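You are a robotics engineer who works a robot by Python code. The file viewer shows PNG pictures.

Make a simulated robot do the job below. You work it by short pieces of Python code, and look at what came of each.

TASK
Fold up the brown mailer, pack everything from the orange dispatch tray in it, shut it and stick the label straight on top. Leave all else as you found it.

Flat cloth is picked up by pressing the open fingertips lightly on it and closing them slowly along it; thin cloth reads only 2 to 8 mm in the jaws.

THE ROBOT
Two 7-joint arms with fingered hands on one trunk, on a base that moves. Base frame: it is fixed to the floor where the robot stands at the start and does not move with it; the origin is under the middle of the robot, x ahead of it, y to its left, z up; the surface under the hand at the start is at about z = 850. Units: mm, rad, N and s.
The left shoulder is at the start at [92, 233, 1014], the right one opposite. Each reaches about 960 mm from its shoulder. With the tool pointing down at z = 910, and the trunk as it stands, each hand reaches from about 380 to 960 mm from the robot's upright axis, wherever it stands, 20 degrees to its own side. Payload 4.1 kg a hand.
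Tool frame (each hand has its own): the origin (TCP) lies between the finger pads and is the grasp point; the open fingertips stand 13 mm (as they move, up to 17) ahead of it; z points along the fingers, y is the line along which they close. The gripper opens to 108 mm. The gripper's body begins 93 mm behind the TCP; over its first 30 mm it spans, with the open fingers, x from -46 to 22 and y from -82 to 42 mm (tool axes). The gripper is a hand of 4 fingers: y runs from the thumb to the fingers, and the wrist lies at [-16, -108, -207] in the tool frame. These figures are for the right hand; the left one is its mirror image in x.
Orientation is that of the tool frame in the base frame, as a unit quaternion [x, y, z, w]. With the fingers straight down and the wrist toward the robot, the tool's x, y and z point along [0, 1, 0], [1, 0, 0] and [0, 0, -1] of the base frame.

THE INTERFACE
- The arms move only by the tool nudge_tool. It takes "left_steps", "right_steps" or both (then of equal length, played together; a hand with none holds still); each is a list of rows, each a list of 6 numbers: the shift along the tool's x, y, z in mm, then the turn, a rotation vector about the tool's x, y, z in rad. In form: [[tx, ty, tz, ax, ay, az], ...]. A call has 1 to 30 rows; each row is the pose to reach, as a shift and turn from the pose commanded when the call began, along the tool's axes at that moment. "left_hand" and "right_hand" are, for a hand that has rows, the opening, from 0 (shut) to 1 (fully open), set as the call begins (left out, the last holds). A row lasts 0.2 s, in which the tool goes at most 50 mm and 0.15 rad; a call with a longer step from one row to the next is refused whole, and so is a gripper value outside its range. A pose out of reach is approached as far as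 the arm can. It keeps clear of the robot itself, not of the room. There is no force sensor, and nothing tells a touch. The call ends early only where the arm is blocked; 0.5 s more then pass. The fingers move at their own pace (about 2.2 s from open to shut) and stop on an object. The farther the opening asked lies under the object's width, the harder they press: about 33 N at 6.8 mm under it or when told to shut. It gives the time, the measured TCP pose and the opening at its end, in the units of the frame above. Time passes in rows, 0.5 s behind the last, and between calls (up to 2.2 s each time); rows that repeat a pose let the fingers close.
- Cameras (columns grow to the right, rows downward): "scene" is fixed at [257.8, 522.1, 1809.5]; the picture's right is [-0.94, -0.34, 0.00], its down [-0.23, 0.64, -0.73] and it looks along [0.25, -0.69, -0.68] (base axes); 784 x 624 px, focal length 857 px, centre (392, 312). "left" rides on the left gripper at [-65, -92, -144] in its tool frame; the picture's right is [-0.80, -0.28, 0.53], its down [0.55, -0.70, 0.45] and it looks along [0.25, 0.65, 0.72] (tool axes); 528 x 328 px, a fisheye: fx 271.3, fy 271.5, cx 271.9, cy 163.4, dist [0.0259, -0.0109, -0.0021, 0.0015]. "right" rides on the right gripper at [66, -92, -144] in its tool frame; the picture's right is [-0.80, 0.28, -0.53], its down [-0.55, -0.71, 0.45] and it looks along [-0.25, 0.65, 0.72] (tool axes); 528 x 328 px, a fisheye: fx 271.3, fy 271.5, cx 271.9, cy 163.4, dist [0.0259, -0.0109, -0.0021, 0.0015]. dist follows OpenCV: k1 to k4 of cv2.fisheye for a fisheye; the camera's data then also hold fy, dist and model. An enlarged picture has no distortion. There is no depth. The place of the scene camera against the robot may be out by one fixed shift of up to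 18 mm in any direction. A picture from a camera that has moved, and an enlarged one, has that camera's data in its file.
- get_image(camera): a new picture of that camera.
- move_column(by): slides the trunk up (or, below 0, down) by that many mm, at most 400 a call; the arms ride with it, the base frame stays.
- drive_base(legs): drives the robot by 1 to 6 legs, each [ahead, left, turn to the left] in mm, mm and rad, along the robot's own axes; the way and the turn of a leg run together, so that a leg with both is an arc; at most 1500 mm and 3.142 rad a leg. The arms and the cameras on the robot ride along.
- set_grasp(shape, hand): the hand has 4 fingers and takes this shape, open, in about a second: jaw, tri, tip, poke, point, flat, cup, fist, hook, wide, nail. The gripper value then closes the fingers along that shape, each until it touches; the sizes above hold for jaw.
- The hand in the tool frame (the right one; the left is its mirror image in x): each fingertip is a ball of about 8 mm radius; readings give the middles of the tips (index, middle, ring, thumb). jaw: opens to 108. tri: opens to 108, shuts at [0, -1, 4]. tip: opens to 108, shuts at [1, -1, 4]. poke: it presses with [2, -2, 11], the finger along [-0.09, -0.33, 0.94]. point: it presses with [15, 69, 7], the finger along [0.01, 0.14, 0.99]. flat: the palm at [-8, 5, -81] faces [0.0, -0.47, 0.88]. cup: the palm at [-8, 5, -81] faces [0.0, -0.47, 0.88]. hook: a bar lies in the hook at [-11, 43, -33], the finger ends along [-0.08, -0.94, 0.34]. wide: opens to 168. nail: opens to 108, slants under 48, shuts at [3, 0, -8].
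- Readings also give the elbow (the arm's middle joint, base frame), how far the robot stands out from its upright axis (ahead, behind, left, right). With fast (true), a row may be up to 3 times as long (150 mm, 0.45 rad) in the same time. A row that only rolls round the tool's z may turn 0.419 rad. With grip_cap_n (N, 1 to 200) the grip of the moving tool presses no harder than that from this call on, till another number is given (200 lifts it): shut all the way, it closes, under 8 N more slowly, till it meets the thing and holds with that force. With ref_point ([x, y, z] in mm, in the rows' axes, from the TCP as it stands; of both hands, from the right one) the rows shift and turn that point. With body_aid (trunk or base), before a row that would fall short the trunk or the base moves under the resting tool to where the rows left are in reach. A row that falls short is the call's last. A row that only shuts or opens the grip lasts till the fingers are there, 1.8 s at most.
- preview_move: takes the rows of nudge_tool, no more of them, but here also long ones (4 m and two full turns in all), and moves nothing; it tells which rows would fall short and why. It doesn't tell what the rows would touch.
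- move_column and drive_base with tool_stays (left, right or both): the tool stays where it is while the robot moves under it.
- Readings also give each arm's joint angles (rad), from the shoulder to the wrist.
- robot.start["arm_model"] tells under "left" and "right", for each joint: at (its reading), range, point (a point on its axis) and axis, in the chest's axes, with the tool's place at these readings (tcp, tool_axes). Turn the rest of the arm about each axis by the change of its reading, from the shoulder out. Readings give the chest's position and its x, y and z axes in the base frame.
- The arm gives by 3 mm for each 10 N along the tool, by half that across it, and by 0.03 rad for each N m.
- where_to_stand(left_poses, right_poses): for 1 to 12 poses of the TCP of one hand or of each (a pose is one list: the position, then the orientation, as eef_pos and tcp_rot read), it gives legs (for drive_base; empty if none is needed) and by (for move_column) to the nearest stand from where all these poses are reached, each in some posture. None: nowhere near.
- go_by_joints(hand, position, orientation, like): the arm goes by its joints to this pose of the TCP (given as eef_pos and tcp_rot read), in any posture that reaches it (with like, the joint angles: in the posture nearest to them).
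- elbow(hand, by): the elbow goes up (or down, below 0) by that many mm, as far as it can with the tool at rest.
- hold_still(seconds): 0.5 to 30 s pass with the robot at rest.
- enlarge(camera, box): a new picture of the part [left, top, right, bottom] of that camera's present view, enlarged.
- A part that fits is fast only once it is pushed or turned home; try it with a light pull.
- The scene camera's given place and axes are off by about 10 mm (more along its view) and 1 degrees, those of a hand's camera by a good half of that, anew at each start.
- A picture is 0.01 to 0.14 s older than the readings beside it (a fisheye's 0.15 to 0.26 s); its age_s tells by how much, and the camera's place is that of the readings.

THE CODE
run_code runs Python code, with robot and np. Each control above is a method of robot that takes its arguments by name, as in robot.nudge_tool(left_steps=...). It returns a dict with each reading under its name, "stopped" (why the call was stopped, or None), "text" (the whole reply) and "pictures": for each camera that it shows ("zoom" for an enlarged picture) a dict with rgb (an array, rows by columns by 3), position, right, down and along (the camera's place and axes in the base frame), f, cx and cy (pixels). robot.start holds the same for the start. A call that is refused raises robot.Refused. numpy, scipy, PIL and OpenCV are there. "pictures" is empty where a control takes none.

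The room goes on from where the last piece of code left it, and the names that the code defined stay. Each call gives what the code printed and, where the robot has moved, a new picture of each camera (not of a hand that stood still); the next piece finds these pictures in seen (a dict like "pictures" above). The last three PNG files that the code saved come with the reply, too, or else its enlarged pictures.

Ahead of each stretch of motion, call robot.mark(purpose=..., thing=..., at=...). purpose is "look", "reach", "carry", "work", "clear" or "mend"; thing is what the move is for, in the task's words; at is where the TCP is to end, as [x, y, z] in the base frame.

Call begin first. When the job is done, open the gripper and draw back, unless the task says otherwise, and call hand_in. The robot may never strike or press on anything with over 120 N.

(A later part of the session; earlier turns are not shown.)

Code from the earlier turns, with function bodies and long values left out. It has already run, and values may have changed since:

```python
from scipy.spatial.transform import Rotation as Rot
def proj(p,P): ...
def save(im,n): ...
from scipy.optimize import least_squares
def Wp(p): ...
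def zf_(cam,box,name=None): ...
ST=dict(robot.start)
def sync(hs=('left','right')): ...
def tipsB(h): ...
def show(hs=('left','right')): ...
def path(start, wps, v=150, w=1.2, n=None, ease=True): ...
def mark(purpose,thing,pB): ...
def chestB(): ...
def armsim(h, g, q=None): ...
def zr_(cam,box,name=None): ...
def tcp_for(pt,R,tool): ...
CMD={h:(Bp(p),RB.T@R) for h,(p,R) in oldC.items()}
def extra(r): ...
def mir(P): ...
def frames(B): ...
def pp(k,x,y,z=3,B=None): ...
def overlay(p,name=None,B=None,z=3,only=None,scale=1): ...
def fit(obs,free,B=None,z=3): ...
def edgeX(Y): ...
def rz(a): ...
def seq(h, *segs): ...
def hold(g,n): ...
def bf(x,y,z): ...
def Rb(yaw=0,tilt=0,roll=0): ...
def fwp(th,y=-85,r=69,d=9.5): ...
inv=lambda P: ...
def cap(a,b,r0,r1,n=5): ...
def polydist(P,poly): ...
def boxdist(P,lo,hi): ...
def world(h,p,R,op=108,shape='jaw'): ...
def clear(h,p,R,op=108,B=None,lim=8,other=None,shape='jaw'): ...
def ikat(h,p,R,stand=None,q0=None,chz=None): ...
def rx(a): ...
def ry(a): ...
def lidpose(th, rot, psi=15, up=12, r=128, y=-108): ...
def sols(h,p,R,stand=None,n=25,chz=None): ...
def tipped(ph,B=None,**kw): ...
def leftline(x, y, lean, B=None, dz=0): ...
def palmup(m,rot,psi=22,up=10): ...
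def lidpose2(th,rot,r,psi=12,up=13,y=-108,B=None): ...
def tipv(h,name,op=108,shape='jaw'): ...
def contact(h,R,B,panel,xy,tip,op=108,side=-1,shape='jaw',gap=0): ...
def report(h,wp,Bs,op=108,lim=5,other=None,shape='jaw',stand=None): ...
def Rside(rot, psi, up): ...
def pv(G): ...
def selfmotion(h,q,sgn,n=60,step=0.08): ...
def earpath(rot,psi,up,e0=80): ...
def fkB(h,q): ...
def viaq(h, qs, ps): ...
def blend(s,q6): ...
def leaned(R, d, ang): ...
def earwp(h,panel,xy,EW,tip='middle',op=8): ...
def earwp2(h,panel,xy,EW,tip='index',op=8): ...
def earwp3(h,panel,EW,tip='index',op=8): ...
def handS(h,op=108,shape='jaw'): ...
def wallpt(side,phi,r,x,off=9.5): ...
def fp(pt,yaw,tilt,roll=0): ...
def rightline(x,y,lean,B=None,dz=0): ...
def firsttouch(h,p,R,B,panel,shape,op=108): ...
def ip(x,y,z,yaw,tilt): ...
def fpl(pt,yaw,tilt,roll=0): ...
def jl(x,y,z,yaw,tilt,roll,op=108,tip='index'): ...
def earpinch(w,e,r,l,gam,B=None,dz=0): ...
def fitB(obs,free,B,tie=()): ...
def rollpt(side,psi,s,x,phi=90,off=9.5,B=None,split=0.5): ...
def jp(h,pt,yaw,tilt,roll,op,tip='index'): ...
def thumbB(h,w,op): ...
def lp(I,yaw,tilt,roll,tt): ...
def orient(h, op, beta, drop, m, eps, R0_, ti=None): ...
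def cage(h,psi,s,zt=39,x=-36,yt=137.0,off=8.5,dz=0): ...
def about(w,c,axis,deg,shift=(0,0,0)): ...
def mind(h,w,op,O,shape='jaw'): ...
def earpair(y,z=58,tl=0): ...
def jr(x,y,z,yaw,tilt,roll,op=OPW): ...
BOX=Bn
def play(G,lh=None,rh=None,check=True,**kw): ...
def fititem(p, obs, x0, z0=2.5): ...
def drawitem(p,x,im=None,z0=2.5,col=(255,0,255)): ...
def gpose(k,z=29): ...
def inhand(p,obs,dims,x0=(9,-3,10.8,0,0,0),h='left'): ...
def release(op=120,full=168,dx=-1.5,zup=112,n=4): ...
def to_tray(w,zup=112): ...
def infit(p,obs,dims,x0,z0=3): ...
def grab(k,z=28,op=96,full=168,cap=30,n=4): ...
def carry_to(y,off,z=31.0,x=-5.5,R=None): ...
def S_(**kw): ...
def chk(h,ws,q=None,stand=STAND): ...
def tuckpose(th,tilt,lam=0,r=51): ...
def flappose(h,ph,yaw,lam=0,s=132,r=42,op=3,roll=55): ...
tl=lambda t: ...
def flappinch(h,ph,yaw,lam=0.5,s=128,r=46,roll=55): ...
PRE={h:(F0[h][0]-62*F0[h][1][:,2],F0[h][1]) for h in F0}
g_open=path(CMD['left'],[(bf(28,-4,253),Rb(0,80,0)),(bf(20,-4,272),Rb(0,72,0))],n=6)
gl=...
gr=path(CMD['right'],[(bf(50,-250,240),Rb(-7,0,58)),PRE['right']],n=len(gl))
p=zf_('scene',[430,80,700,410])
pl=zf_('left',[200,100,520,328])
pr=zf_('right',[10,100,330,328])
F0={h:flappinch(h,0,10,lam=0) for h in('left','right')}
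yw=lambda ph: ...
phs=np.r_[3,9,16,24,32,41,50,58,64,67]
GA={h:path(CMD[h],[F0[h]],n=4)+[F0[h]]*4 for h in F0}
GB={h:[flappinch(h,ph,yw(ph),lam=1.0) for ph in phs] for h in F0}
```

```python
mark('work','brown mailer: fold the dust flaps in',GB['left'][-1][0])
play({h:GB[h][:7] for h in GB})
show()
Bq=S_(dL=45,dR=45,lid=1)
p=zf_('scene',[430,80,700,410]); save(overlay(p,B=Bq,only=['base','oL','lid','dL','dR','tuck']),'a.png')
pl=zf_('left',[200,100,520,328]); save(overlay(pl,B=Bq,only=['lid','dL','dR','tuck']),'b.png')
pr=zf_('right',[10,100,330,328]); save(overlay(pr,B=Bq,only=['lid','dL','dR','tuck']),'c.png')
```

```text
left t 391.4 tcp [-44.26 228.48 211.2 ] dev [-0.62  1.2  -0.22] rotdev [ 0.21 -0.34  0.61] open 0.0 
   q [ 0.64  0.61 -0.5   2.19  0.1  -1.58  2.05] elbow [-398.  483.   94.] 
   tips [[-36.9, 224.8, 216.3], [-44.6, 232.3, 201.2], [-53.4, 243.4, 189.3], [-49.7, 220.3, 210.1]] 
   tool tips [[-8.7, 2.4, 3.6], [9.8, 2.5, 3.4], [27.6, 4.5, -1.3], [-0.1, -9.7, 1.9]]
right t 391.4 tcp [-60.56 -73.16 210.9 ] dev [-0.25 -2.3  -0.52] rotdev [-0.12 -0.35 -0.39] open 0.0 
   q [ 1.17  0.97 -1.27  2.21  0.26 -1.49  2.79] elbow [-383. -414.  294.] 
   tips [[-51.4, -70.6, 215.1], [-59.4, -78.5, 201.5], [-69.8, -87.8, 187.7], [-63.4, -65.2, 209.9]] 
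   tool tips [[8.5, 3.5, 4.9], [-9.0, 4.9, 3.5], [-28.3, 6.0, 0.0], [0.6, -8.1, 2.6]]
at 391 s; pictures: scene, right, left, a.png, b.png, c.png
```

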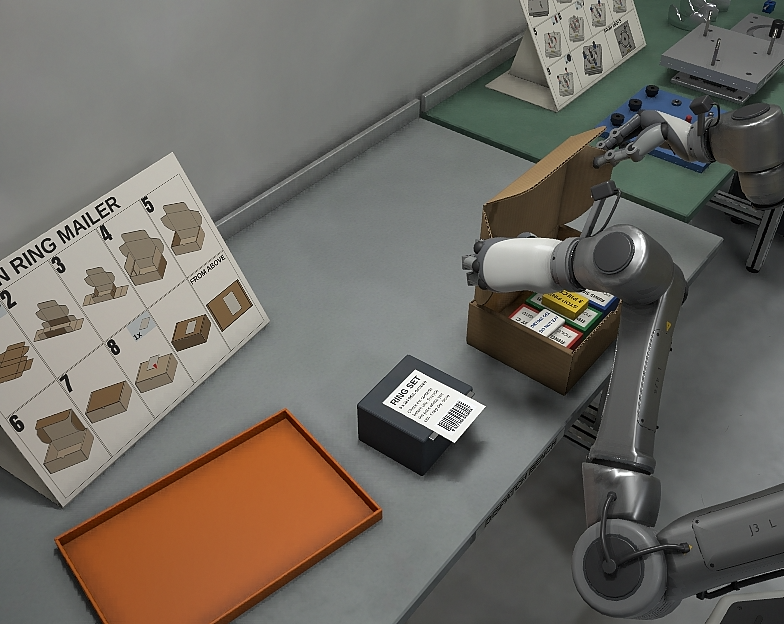

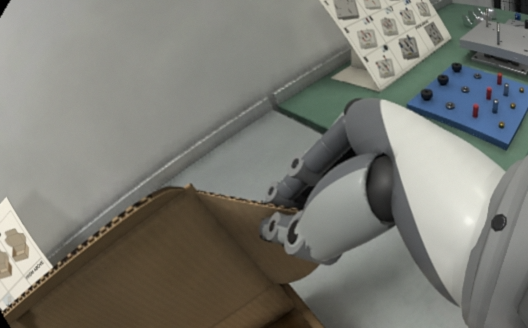

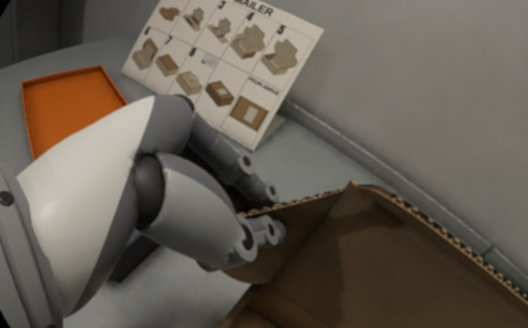

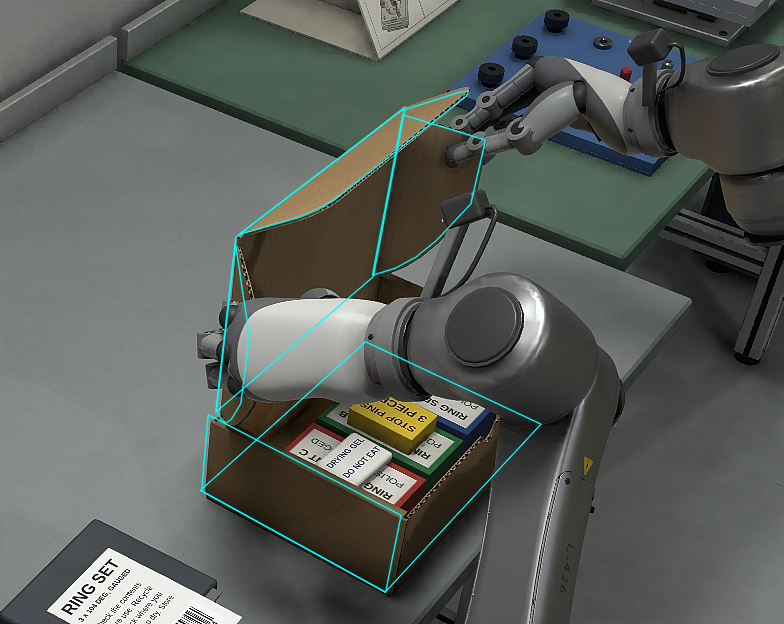

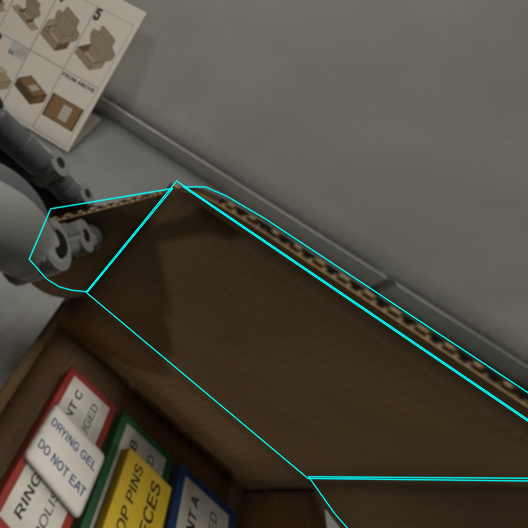

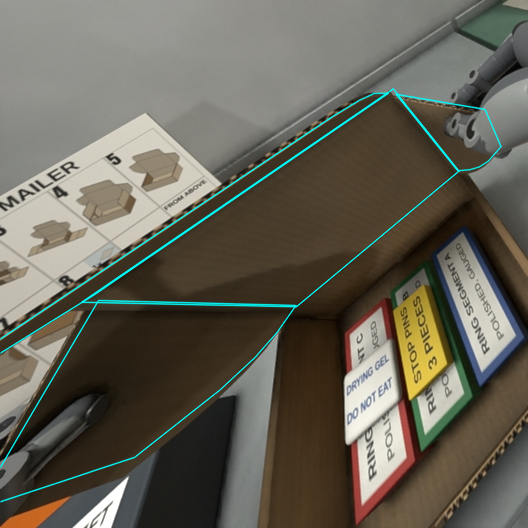

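```python
def boxfit(p,obs,x0=None):
    def res(x):
        r=[]
        for sx,sy,top,uv in obs:
            P=np.array([x[0],x[1],0])+rz(x[2])@np.array([sx*87.3,sy*129.7,top*83.9]); r+=list(proj(p,Wp(P))-uv)
        return np.array(r)
    s=least_squares(res,x0 or [BOX['x'],BOX['y'],BOX['a']]); print(s.x.round(1),np.abs(s.fun).max().round(1)); return s.x
p=zf_('scene',[480-20,290,620,400],'a.png')
```

```text
at 391 s; pictures: a.png
```

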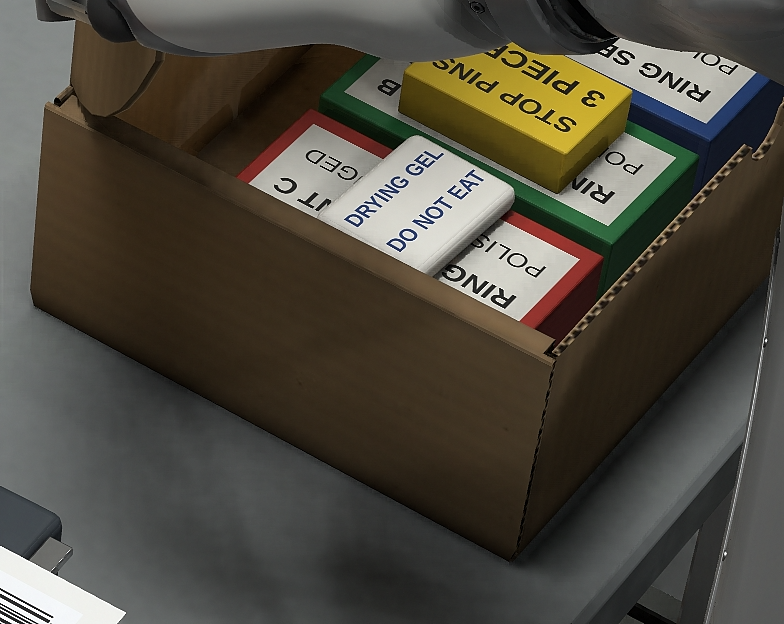

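```python
xb=boxfit(p,[(1,1,1,(45,103)),(1,1,0,(31,305)),(-1,1,0,(514,561)),(-1,1,1,(553,360))])
print(inv([xb[0],xb[1],0]))
phs2=np.r_[53,59,66,71,73]
yw=lambda ph: np.interp(ph,[0,15,35,50,73],[10,28,44,49.5,56])
GC={h:[flappinch(h,ph,yw(ph),lam=1.0) for ph in phs2] for h in F0}
print(pv(GC),[inv(w[0]).round() for w in GC['left']])
```

```text
[-102.    79.2   -2. ] 3.2
[-3.61 -1.84  0.  ]
(True, 'every row is in reach') [array([ 45., 147., 211.]), array([ 42., 143., 211.]), array([ 39., 138., 211.]), array([ 38., 134., 211.]), array([ 37., 133., 211.])]
at 391 s; pictures: scene
```

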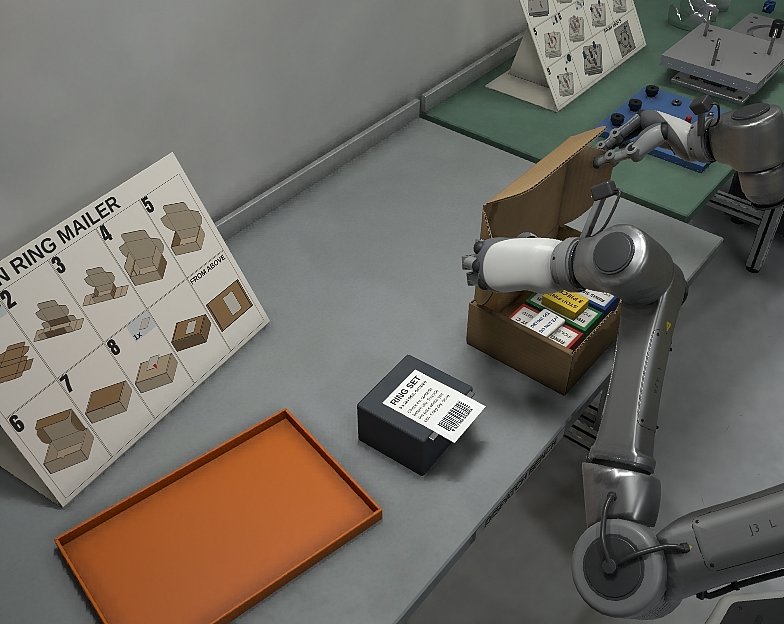

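```python
GC={h:[flappinch(h,ph,yw(ph),lam=l) for ph,l in zip(phs2,[0.8,0.5,0.2,0,0])] for h in F0}
play(GC)
show()
Bq=S_(dL=70,dR=70,lid=0)
p=zf_('scene',[430,80,700,410]); save(overlay(p,B=Bq,only=['base','oL','lid','dL','dR','tuck']),'a.png')
pl=zf_('left',[200,100,520,328]); save(overlay(pl,B=Bq,only=['lid','dL','dR','tuck','iL','iR']),'b.png')
pr=zf_('right',[10,100,330,328]); save(overlay(pr,B=Bq,only=['lid','dL','dR','tuck','iL','iR']),'c.png')
```

```text
left t 392.9 tcp [-51.05 216.07 212.5 ] dev [0.27 4.81 0.5 ] rotdev [-0.26 -0.13  1.37] open 0.0 
   q [ 0.68  0.54 -0.57  2.18 -0.03 -1.72  2.12] elbow [-384.  453.   92.] 
   tips [[-40.1, 214.2, 216.4], [-51.0, 218.7, 204.4], [-65.1, 225.9, 191.6], [-55.4, 207.3, 211.5]] 
   tool tips [[-8.9, 4.9, 5.9], [7.5, 2.2, 3.4], [27.0, -0.2, -2.2], [-0.1, -9.7, 1.9]]
right t 392.9 tcp [-66.91 -57.02 212.1 ] dev [-0.76 -2.95  0.1 ] rotdev [-0.02  0.29 -0.83] open 0.0 
   q [ 1.1   0.82 -1.16  2.2   0.23 -1.74  2.76] elbow [-359. -376.  251.] 
   tips [[-56.2, -55.8, 216.6], [-67.8, -62.1, 202.9], [-79.4, -67.1, 190.7], [-68.8, -48.8, 211.1]] 
   tool tips [[9.4, 4.3, 5.4], [-9.4, 4.0, 2.6], [-26.6, 2.6, -0.6], [0.6, -8.1, 2.6]]
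at 393 s; pictures: scene, right, left, a.png, b.png, c.png
```

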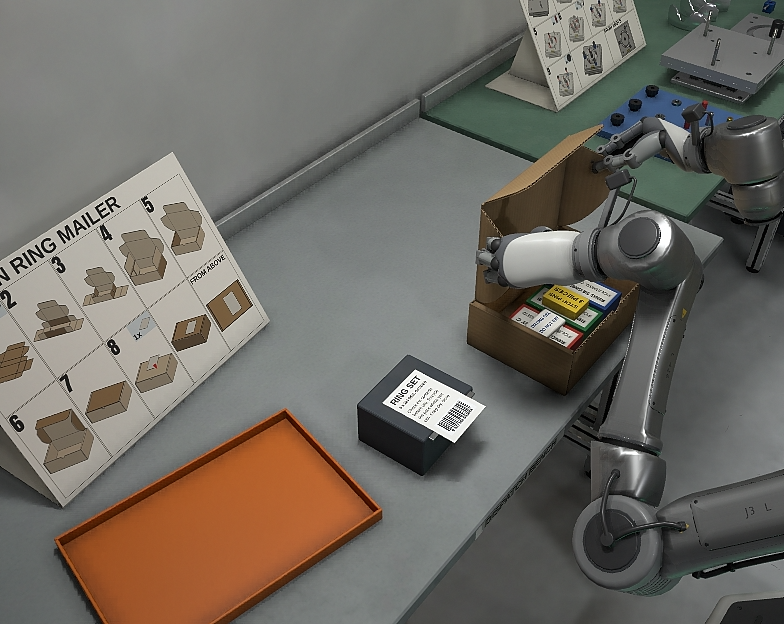

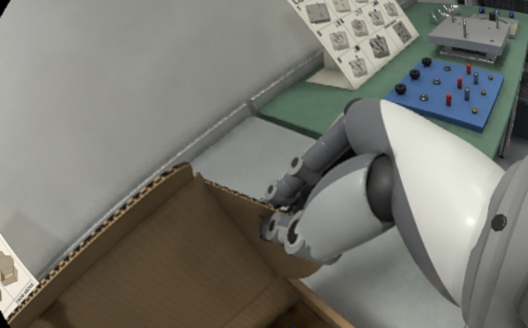

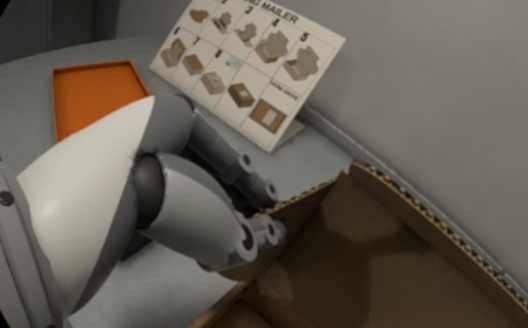

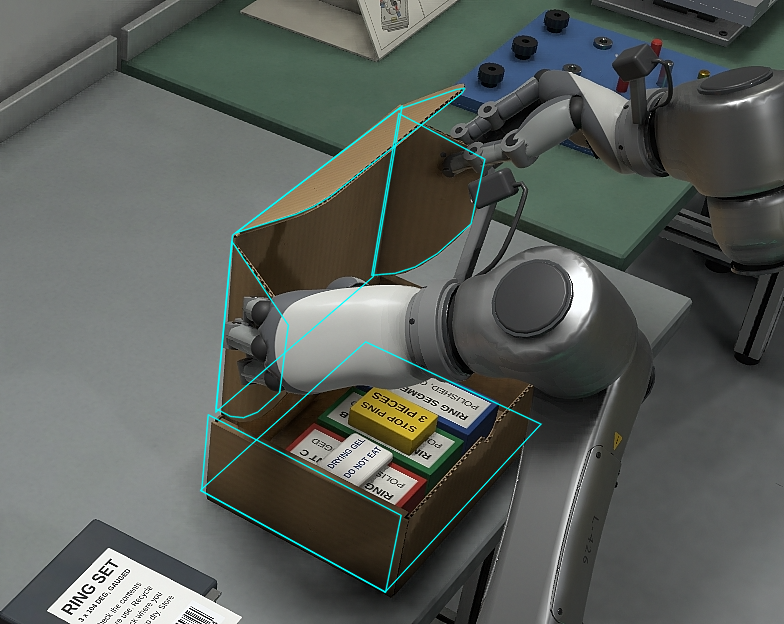

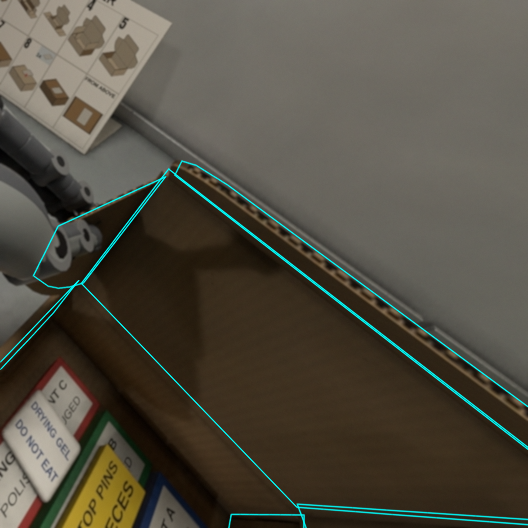

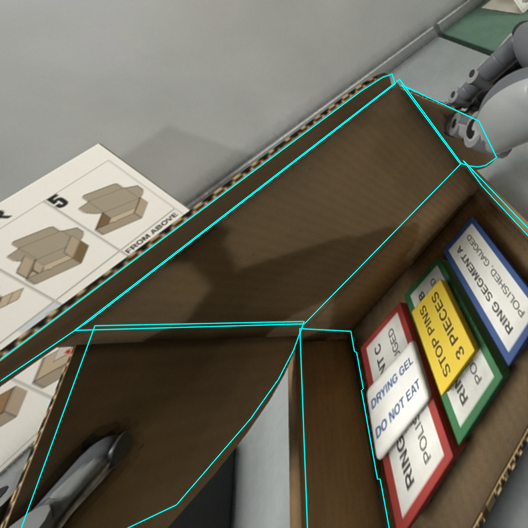

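```python
BOX.update(x=-104.5,y=80.2,a=-2.8,lid=-2); ex=rz(BOX['a'])@np.array([1.,0,0]); ey=rz(BOX['a'])@np.array([0,1.,0])
for h,k in(('left','dL'),('right','dR')):
    Rp,t=frames(S_(dL=68,dR=68))[k]; print(h,((tipsB(h)-t)@Rp).round(1).tolist())
def idxpose(h,ph,yaw,lam,op,s=133,r=41,roll=55,d=8.0):
    sg=1 if h=='left' else -1; R=Rb(sg*yaw,0,-sg*roll)
    pt=pp('dL' if sg>0 else 'dR',170+s,sg*(117.5+r),1.5-d,S_(lid=lam,dL=ph,dR=ph))
    return tcp_for(pt,R,[-sg*8.8,op/2+7.3 if op>0 else 4.5,4.2]),R
sched=[(74,56,0),(76,55,0),(78,53,8),(80,50,18),(82,46,28),(85,42,38),(89,37,44),(94,32,45),(98,28,45),(101,26,45),(102,25,45)]
GD={h:[idxpose(h,ph,yaw,-1.5,op) for ph,yaw,op in sched] for h in F0}
for h in F0: print(h,inv(CMD[h][0]).round(),[inv(w[0]).round().tolist() for w in GD[h]])
print(pv(GD)); print([clear('left',*w,op,B=S_(dL=ph-6,dR=ph-6),lim=4) for w,(ph,_,op) in zip(GD['left'],sched)])
```

```text
left [[302.4, 155.7, -4.1], [290.1, 167.1, -3.7], [276.9, 182.7, -4.5], [297.1, 166.5, 8.6]]
right [[302.5, -157.1, 0.2], [288.5, -169.7, -2.1], [276.0, -182.0, -3.1], [296.7, -166.5, 11.0]]
left [ 47. 133. 212.] [[43.0, 138.0, 212.0], [43.0, 136.0, 212.0], [38.0, 130.0, 212.0], [34.0, 125.0, 212.0], [30.0, 122.0, 212.0], [25.0, 118.0, 212.0], [21.0, 115.0, 212.0], [19.0, 114.0, 212.0], [18.0, 113.0, 212.0], [18.0, 112.0, 212.0], [18.0, 112.0, 212.0]]
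right [  45. -132.  212.] [[43.0, -138.0, 212.0], [43.0, -136.0, 212.0], [38.0, -130.0, 212.0], [34.0, -125.0, 212.0], [30.0, -122.0, 212.0], [25.0, -118.0, 212.0], [21.0, -115.0, 212.0], [19.0, -114.0, 212.0], [18.0, -113.0, 212.0], [18.0, -112.0, 212.0], [18.0, -112.0, 212.0]]
(True, 'every row is in reach')
[['index/dL 1', 'indextip/dL -4', 'middletip/dL -1', 'ringtip/dL 2', 'thumb/dL 3', 'thumbtip/dL -3'], ['index/dL 1', 'indextip/dL -4', 'middletip/dL -1', 'ringtip/dL 3', 'thumb/dL 2', 'thumbtip/dL -3'], ['index/dL -1', 'indextip/dL -6', 'middletip/dL -2', 'ringtip/dL 2'], ['index/dL -1', 'indextip/dL -6', 'middletip/dL -2'], ['index/dL -1', 'indextip/dL -6', 'middletip/dL -1'], ['index/dL -1', 'indextip/dL -6', 'middletip/dL 1'], ['index/dL 0', 'indextip/dL -6', 'middletip/dL 2'], ['index/dL 1', 'indextip/dL -6', 'middletip/dL 3'], ['index/dL 1', 'indextip/dL -6'], ['index/dL 2', 'indextip/dL -6'], ['index/dL 2', 'indextip/dL -6']]
at 393 s; pictures: scene
```

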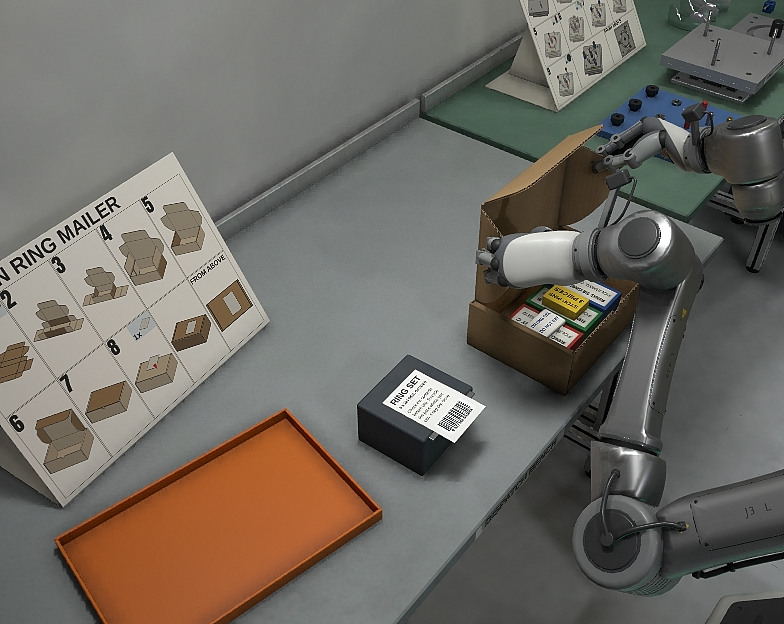

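```python
sched=[(81,56,0,39.5),(82,55,0,39.5),(83,53,7,39.5),(84,50,17,39),(85,46,27,39),(87,42,37,38.5),(90,37,44,38),(95,32,45,37.5),(99,28,45,37),(102,26,45,37),(103,25,45,37)]
GD={h:[idxpose(h,ph,yaw,-1.5,op,r=r_) for ph,yaw,op,r_ in sched] for h in F0}
mark('work','brown mailer: fold the dust flaps in',GD['left'][-1][0])
play(GD,lh=45/168,rh=45/108)
show()
Bq=S_(dL=95,dR=95,lid=-1.5)
p=zf_('scene',[430,80,700,410]); save(overlay(p,B=Bq,only=['base','oL','lid','dL','dR','tuck']),'a.png')
pl=zf_('left',[200,100,520,328]); save(overlay(pl,B=Bq,only=['lid','dL','dR','tuck','iL','iR']),'b.png')
pr=zf_('right',[10,100,330,328]); save(overlay(pr,B=Bq,only=['lid','dL','dR','tuck','iL','iR']),'c.png')
for h in F0: print(h,inv(tipsB(h)).round(1).tolist())
```

```text
left t 395.6 tcp [-79.05 192.15 212.  ] dev [-1.47  1.06 -0.04] rotdev [0.07 0.19 0.33] open 43.7 
   q [ 0.59  0.72 -0.41  2.25  0.49 -1.3   1.8 ] elbow [-420.  524.  108.] 
   tips [[-50.3, 194.1, 216.6], [-52.0, 206.1, 201.1], [-57.1, 217.6, 190.0], [-107.5, 179.5, 208.2]] 
   tool tips [[-9.1, 27.3, 4.8], [10.3, 30.4, 4.2], [26.6, 30.1, 0.3], [2.7, -31.1, 2.9]]
right t 395.6 tcp [-89.21 -30.82 212.  ] dev [-0.68  1.97 -0.04] rotdev [-0.09  0.05 -0.37] open 43.6 
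   q [ 0.98  1.01 -1.05  2.24  0.35 -1.09  2.4 ] elbow [-417. -440.  252.] 
   tips [[-60.9, -36.7, 216.2], [-63.7, -47.3, 201.7], [-69.6, -57.7, 190.0], [-116.5, -16.1, 208.4]] 
   tool tips [[8.1, 27.7, 4.3], [-9.8, 30.3, 3.9], [-26.3, 30.0, 0.9], [-2.9, -31.0, 2.2]]
left [[48.6, 116.5, 216.6], [46.3, 128.3, 201.1], [40.7, 139.5, 190.0], [-7.8, 99.0, 208.2]]
right [[49.2, -114.6, 216.2], [47.0, -125.3, 201.7], [41.6, -136.0, 190.0], [-7.3, -96.7, 208.4]]
at 396 s; pictures: scene, right, left, a.png, b.png, c.png
```

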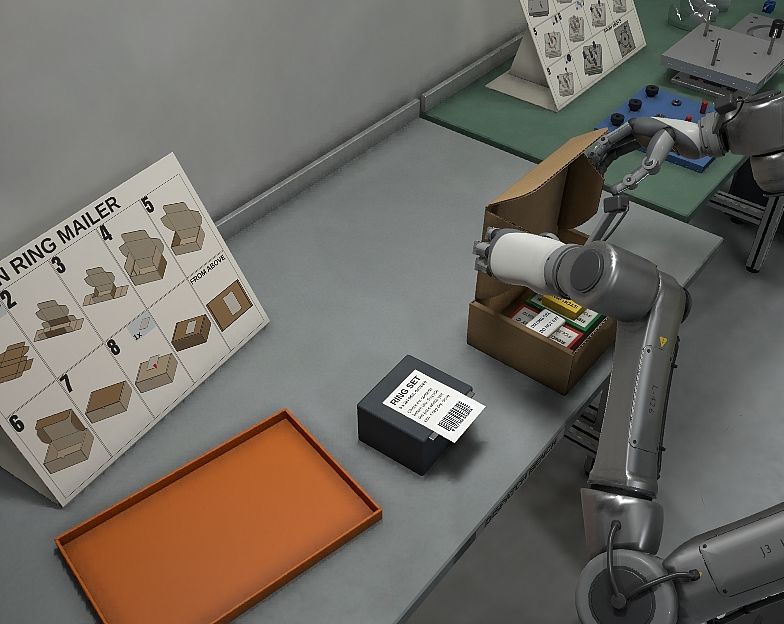

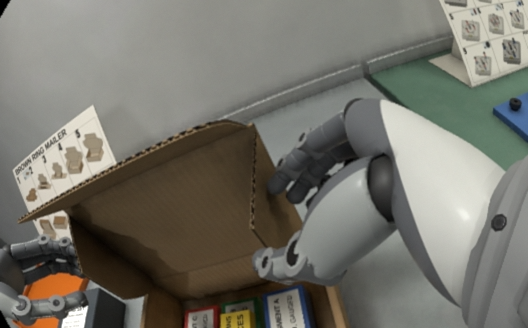

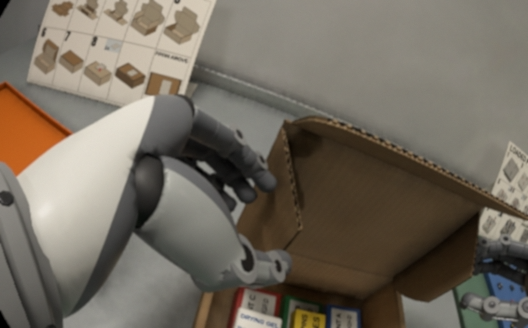

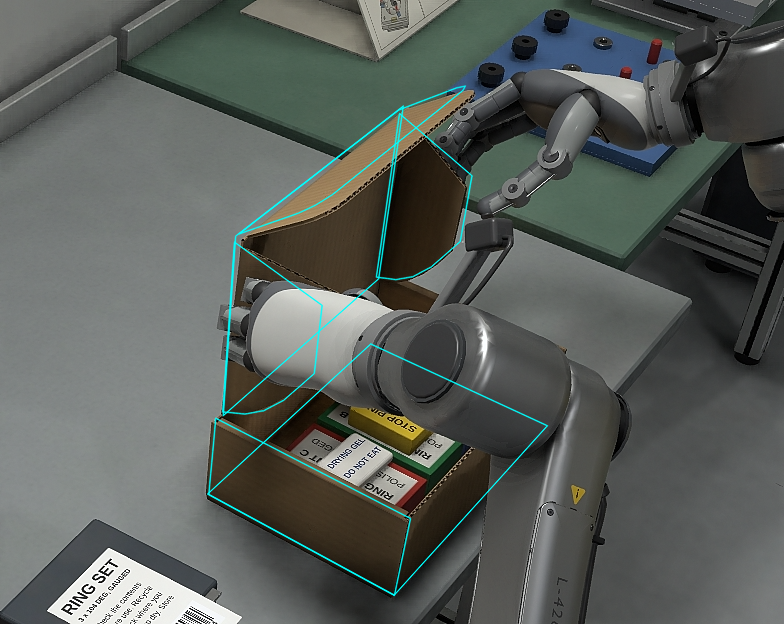

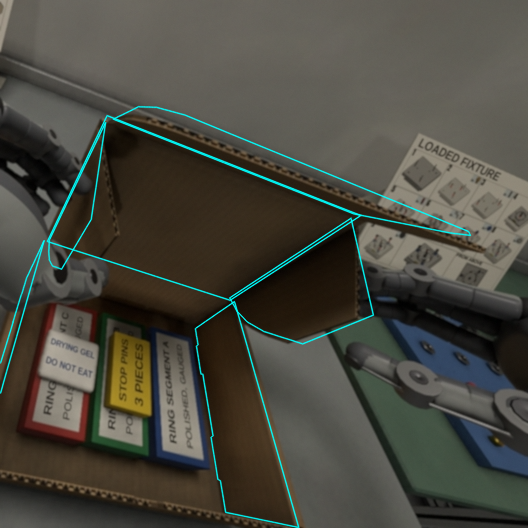

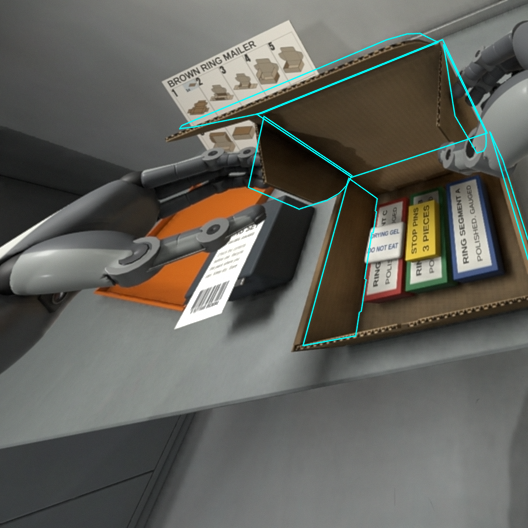

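```python
HG=bf(87.6,0,83.2)
I0={h:tipsB(h)[0].copy() for h in F0}; C0={h:CMD[h] for h in F0}
def swing(h,dl,out=0):
    sg=1 if h=='left' else -1
    Q=Rot.from_rotvec(-ey*np.radians(dl)).as_matrix(); d=HG+Q@(I0[h]-HG)-I0[h]
    return C0[h][0]+d+sg*out*ey,C0[h][1]
dls=np.r_[1.5,5,10,16,23,29,34,36]
GE={h:[swing(h,d,out=min(d/10,1.5)) for d in dls] for h in F0}
GF={h:[swing(h,d,out=1.5) for d in np.r_[39,44,50,55,57]] for h in F0}
print([inv(w[0]).round().tolist() for w in GE['left']+GF['left']]); print(pv({h:GE[h]+GF[h] for h in F0}))
for h in F0:
    o=armsim(h,GE[h]+GF[h]); print(o[-1][0].round(2),o[-1][3][3:].round().tolist()); print(clear(h,*GF[h][-1],45,B=S_(dL=102,dR=102,lid=58),lim=10))
mark('work','brown mailer: swing the lid down',GF['left'][-1][0])
play(GE)
show()
Bq=S_(dL=101,dR=101,lid=37,tuck=54)
p=zf_('scene',[430,80,700,410]); save(overlay(p,B=Bq,only=['base','oL','lid','dL','dR','tuck']),'a.png')
pl=zf_('left',[200,50,520,328]); save(overlay(pl,B=Bq,only=['lid','dL','dR','tuck','iL','iR']),'b.png')
pr=zf_('right',[10,50,330,328]); save(overlay(pr,B=Bq,only=['lid','dL','dR','tuck','iL','iR']),'c.png')
```

```text
[[18.0, 112.0, 211.0], [10.0, 113.0, 208.0], [-1.0, 113.0, 203.0], [-14.0, 114.0, 196.0], [-28.0, 114.0, 186.0], [-38.0, 114.0, 176.0], [-46.0, 114.0, 167.0], [-49.0, 114.0, 164.0], [-54.0, 114.0, 158.0], [-60.0, 114.0, 147.0], [-67.0, 114.0, 134.0], [-71.0, 114.0, 123.0], [-73.0, 114.0, 119.0]]
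(True, 'every row is in reach')
[ 0.25  0.65 -0.47  2.43  0.24 -1.22  1.76] [[-529.0, 527.0, 31.0], [-463.0, 448.0, 71.0], [-339.0, 322.0, 224.0], [-295.0, 301.0, 199.0]]
['index/dL 5', 'indextip/dL -2', 'ringtip/oL 9', 'ringtip/sL 9']
[ 0.4   0.67 -0.72  2.4   0.09 -1.26  1.98] [[-524.0, -380.0, 54.0], [-466.0, -291.0, 83.0], [-362.0, -137.0, 225.0], [-316.0, -121.0, 200.0]]
['index/dR 4', 'indextip/dR -2', 'ringtip/oR 9', 'ringtip/sR 9', 'thumb/tuck 10']
left t 397.8 tcp [-148.7  193.9  164.7] dev [-0.31 -2.16  1.09] rotdev [0.09 0.12 0.18] open 44.4 
   q [ 0.39  0.71 -0.45  2.43  0.34 -1.3   1.82] elbow [-481.  534.   67.] 
   tips [[-118.1, 197.1, 168.3], [-121.5, 207.8, 153.8], [-126.6, 219.3, 142.7], [-177.1, 181.3, 160.9]] 
   tool tips [[-8.0, 29.5, 5.0], [10.3, 30.4, 4.2], [26.6, 30.1, 0.3], [2.7, -31.1, 2.9]]
right t 397.8 tcp [-159.55  -28.86  163.  ] dev [-0.21  1.96 -1.09] rotdev [ 0.01 -0.01  0.09] open 43.8 
   q [ 0.83  1.02 -1.1   2.4   0.14 -1.16  2.47] elbow [-451. -453.  216.] 
   tips [[-128.6, -35.5, 166.9], [-133.9, -45.1, 152.7], [-139.7, -55.5, 140.9], [-186.9, -14.3, 159.4]] 
   tool tips [[8.1, 30.5, 4.7], [-9.8, 30.3, 3.9], [-26.3, 30.0, 0.9], [-2.9, -31.0, 2.2]]
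at 398 s; pictures: scene, right, left, a.png, b.png, c.png
```

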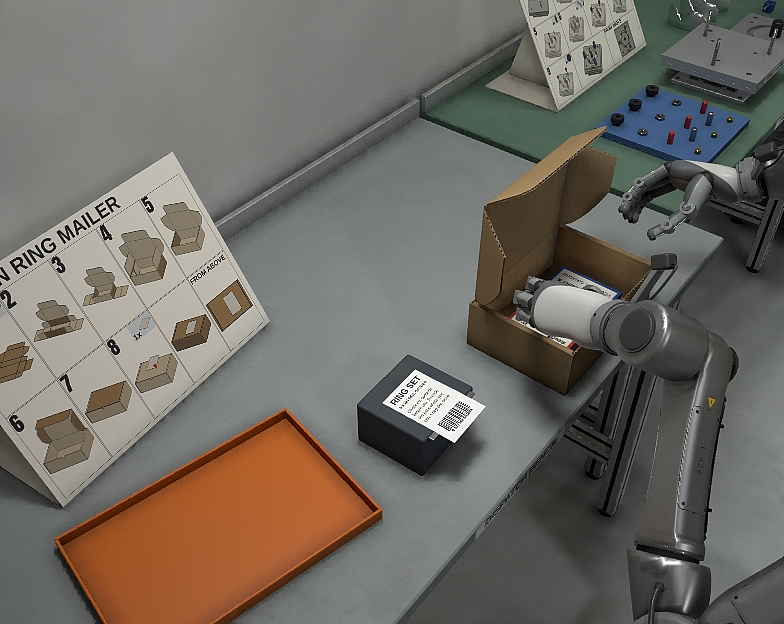

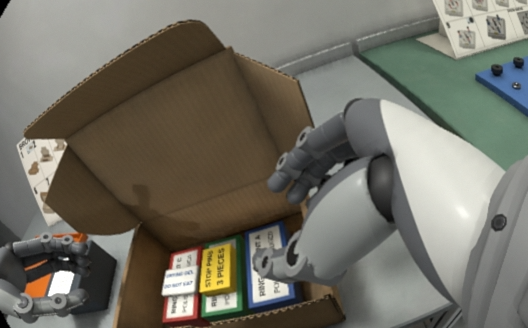

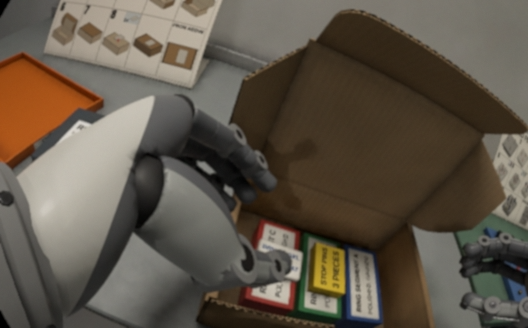

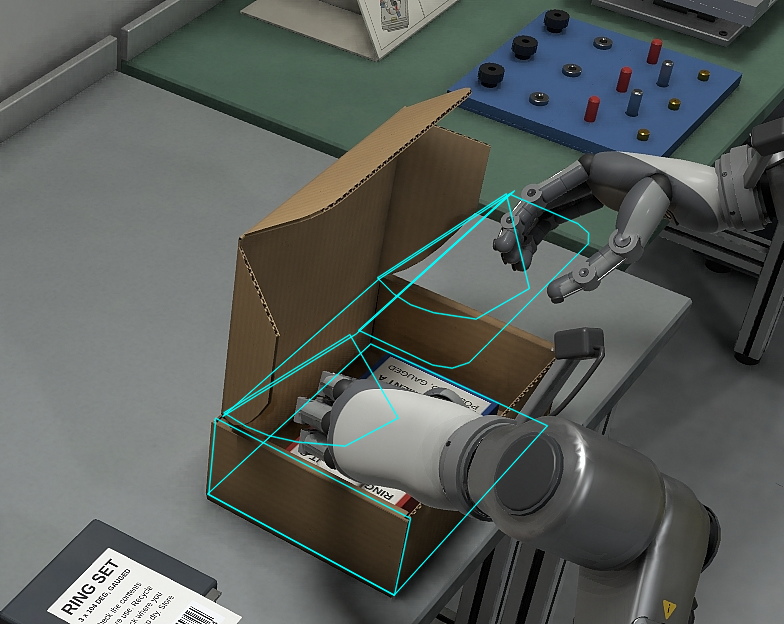

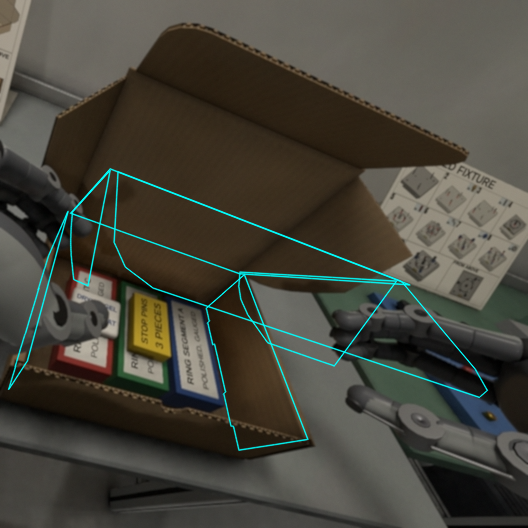

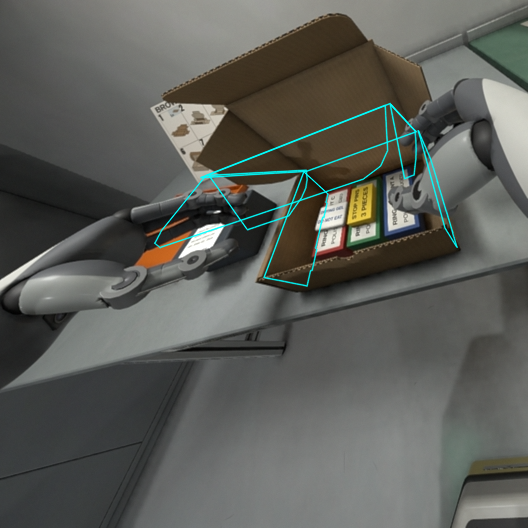

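```python
sync(['left','right'])
p=zf_('scene',[430,80,700,410]); pl=zf_('left',[200,0,520,328]); pr=zf_('right',[10,0,330,328])
Bq=S_(dL=55,dR=55,lid=1,tuck=53)
save(overlay(p,B=Bq,only=['base','oL','lid','dL','dR','tuck']),'a.png')
save(overlay(pl,B=Bq,only=['lid','dL','dR','tuck','iL','iR','fw']),'b.png')
save(overlay(pr,B=Bq,only=['lid','dL','dR','tuck','iL','iR','fw']),'c.png')
```

```text
at 398 s; pictures: a.png, b.png, c.png
```

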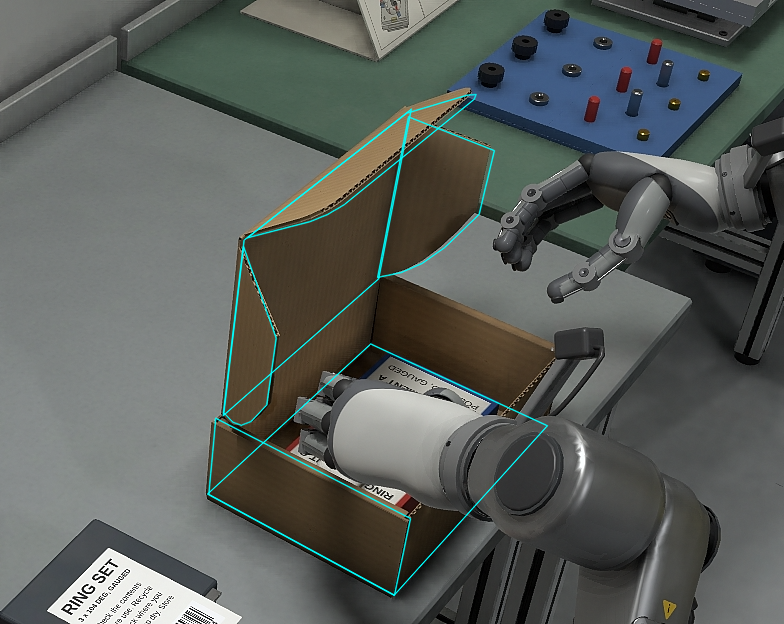

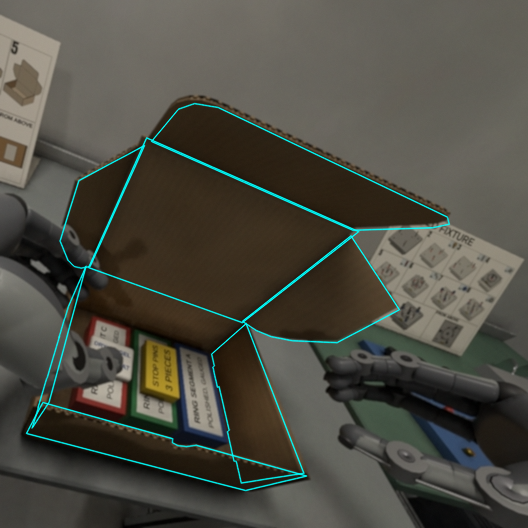

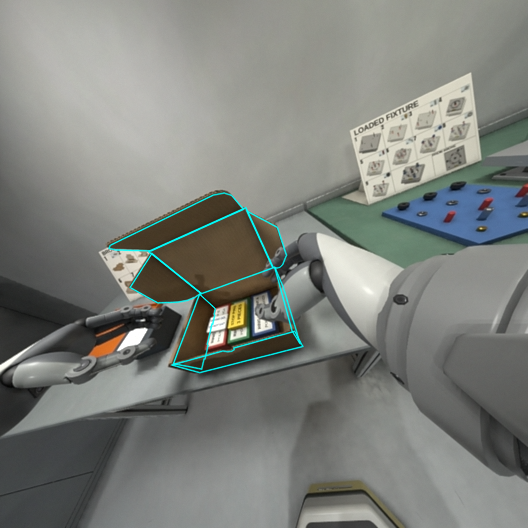

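```python
BOX.update(x=-104.0,y=79.8,a=-2.8,lid=0,dL=55,dR=55,tuck=52); ex=rz(BOX['a'])@np.array([1.,0,0]); ey=rz(BOX['a'])@np.array([0,1.,0]); HG=bf(87.6,0,83.2)
OPS=50
Qy=lambda d: Rot.from_rotvec(-ey*np.radians(d)).as_matrix()
def sq(h,lam,yth,s=138,r=47,lead=10,yaw=-14,roll=52,op=OPS):
    sg=1 if h=='left' else -1; R=Qy(lam+lead)@Rb(sg*yaw,0,-sg*roll)
    pt=HG+Qy(lam+0.5)@(-r*ex+[0,0,s])+sg*yth*ey
    return tcp_for(pt,R,tipv(h,'thumb',op)),R
def lidc(h,w,lam,op=OPS):
    out=[]
    for n_ in('index','middle','ring','thumb'):
        v=Qy(lam+0.5).T@(w[0]+w[1]@tipv(h,n_,op)-HG); out.append((n_,round(float(v@ex),1),round(float(v@ey),1),round(float(v[2]),1)))
    return out
print(lidc('left',sq('left',0,118.5),0)); print(lidc('left',sq('left',58,121,s=128,lead=0),58))
print(clear('left',*sq('left',0,118.5),OPS,B=S_(dL=98,dR=98),lim=8))
print(clear('left',*sq('left',58,121,s=128,lead=0),OPS,B=S_(dL=96,dR=96,lid=58),lim=15))
print(clear('left',*sq('left',0,170,r=44),OPS,lim=8))
```

```text
[('index', 11.4, 94.4, 155.9), ('middle', 16.7, 105.7, 141.6), ('ring', 22.0, 119.5, 130.6), ('thumb', -47.0, 118.5, 138.0)]
[('index', 13.6, 96.9, 135.5), ('middle', 16.3, 108.2, 120.5), ('ring', 19.7, 122.0, 108.7), ('thumb', -47.0, 121.0, 128.0)]
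['index/lid 3', 'index/dL 8', 'index/tuck 5', 'indextip/lid 2', 'middletip/lid 7', 'thumb/dL 7', 'thumbtip/dL -2']
['index/lid 6', 'index/dL 10', 'indextip/lid 4', 'middle/lid 14', 'middletip/lid 7', 'middletip/dL 10', 'ringtip/lid 11', 'ringtip/dL 12', 'thumb/dL 7', 'thumbtip/dL -1']
[]
at 398 s; pictures: none, as the robot has not moved
```

```python
G1={};G2={};G3={}
lams=np.r_[1.5,4,8,13,18,23,26]; lams2=np.r_[30,36,43,50,55,58,59]
sw=lambda h,l: sq(h,l,np.interp(l,[0,35,59],[118.5,118.5,121]),s=np.interp(l,[0,20,59],[138,130,129]),lead=np.interp(l,[0,59],[7,0]))
for h in F0:
    sg=1 if h=='left' else -1
    a=sq(h,0,176,r=46,lead=7); b=sq(h,0,118.5,lead=7)
    G1[h]=seq(h,([(bf(-42,sg*165,182),Rb(sg*16,0,-sg*54)),(bf(-5,sg*212,215),Rb(sg*5,2,-sg*53)),(bf(52,sg*205,230),a[1]),a],dict(n=9)),([b],dict(n=7)))
    G2[h]=[sw(h,l) for l in lams]; G3[h]=[sw(h,l) for l in lams2]
    print(h,[(i,c) for i,w in enumerate(G1[h][:9]) for c in clear(h,*w,OPS,lim=10)])
    o=armsim(h,G1[h]+G2[h]+G3[h]); print(o[15][0].round(2),o[-1][0].round(2),o[-1][3][3:].round().tolist(),max(x[1] for x in o))
print([inv(w[0]).round().tolist() for w in G1['left']])
print(pv({h:G1[h]+G2[h]+G3[h] for h in F0}))
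```

```text
left []
[ 0.85  0.88 -0.45  1.78  1.48 -0.94  0.78] [ 0.28  0.91 -0.52  2.15  1.02 -0.08  0.21] [[-527.0, 598.0, 101.0], [-441.0, 529.0, 103.0], [-254.0, 395.0, 142.0], [-220.0, 351.0, 148.0]] 4.661506939912876e-13
right []
[ 1.22  1.07 -1.11  1.82  1.57 -0.46  0.99] [ 0.34  0.77 -0.66  2.04  0.11 -0.04  1.  ] [[-552.0, -413.0, 71.0], [-463.0, -348.0, 66.0], [-284.0, -219.0, 142.0], [-246.0, -179.0, 148.0]] 1.3981632351088642e-12
[[-50.0, 123.0, 167.0], [-45.0, 153.0, 177.0], [-35.0, 181.0, 191.0], [-15.0, 207.0, 209.0], [7.0, 212.0, 220.0], [31.0, 210.0, 227.0], [52.0, 205.0, 230.0], [66.0, 181.0, 229.0], [71.0, 168.0, 228.0], [71.0, 165.0, 228.0], [71.0, 155.0, 228.0], [71.0, 145.0, 228.0], [70.0, 134.0, 228.0], [70.0, 124.0, 228.0], [70.0, 114.0, 228.0], [70.0, 111.0, 228.0]]
(True, 'every row is in reach')
at 398 s; pictures: scene
```

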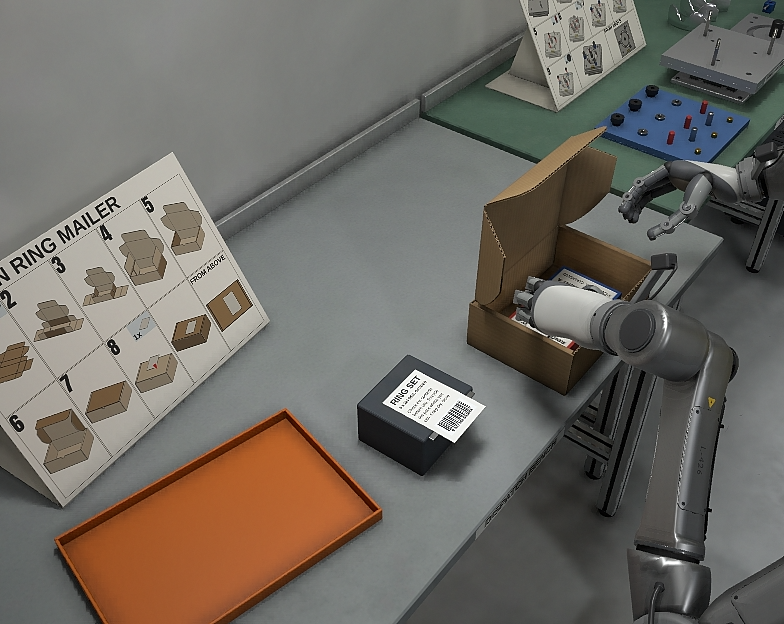

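```python
mark('mend','brown mailer: hold the dust flaps in, fingers behind the lid',G1['left'][-1][0])
play(G1,lh=OPS/168,rh=OPS/108)
show()
Bq=S_(dL=98,dR=98)
p=zf_('scene',[430,80,700,410]); save(overlay(p,B=Bq,only=['base','oL','lid','dL','dR','tuck']),'a.png')
pl=zf_('left',[200,100,520,328]); save(overlay(pl,B=Bq,only=['lid','dL','dR','tuck','iL','iR']),'b.png')
pr=zf_('right',[10,100,330,328]); save(overlay(pr,B=Bq,only=['lid','dL','dR','tuck','iL','iR']),'c.png')
for h in F0: print(h,inv(tipsB(h)).round(1).tolist())
```

```text
left t 401.9 tcp [-28.5 189.1 227.5] dev [ 0.11  2.25 -0.44] rotdev [-0.11 -0.   -0.01] open 50.5 
   q [ 0.83  0.87 -0.41  1.79  1.48 -0.97  0.78] elbow [-373.  548.  202.] 
   tips [[0.4, 171.9, 235.2], [3.9, 183.1, 220.3], [10.3, 195.5, 209.7], [-61.0, 198.9, 219.2]] 
   tool tips [[-8.0, 33.3, 3.8], [10.9, 31.6, 4.2], [27.9, 32.9, 0.5], [3.2, -34.7, 2.7]]
right t 401.9 tcp [-38.58 -35.1  229.  ] dev [ 0.83 -1.01  1.06] rotdev [-0.16 -0.05 -0.16] open 51.1 
   q [ 1.6   1.13 -1.62  1.83  1.88 -0.17  0.87] elbow [-398. -419.  432.] 
   tips [[-10.2, -21.1, 236.9], [-5.7, -31.3, 222.2], [-0.7, -44.6, 211.6], [-71.6, -41.6, 221.3]] 
   tool tips [[8.5, 31.3, 3.6], [-9.9, 32.0, 4.8], [-27.1, 33.0, 1.0], [-2.8, -34.3, 2.3]]
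left [[99.8, 97.1, 235.2], [102.7, 108.5, 220.3], [108.5, 121.1, 209.7], [37.1, 121.1, 219.2]]
right [[98.6, -96.2, 236.9], [103.7, -106.2, 222.2], [109.2, -119.2, 211.6], [38.3, -119.7, 221.3]]
at 402 s; pictures: scene, right, left, a.png, b.png, c.png
```

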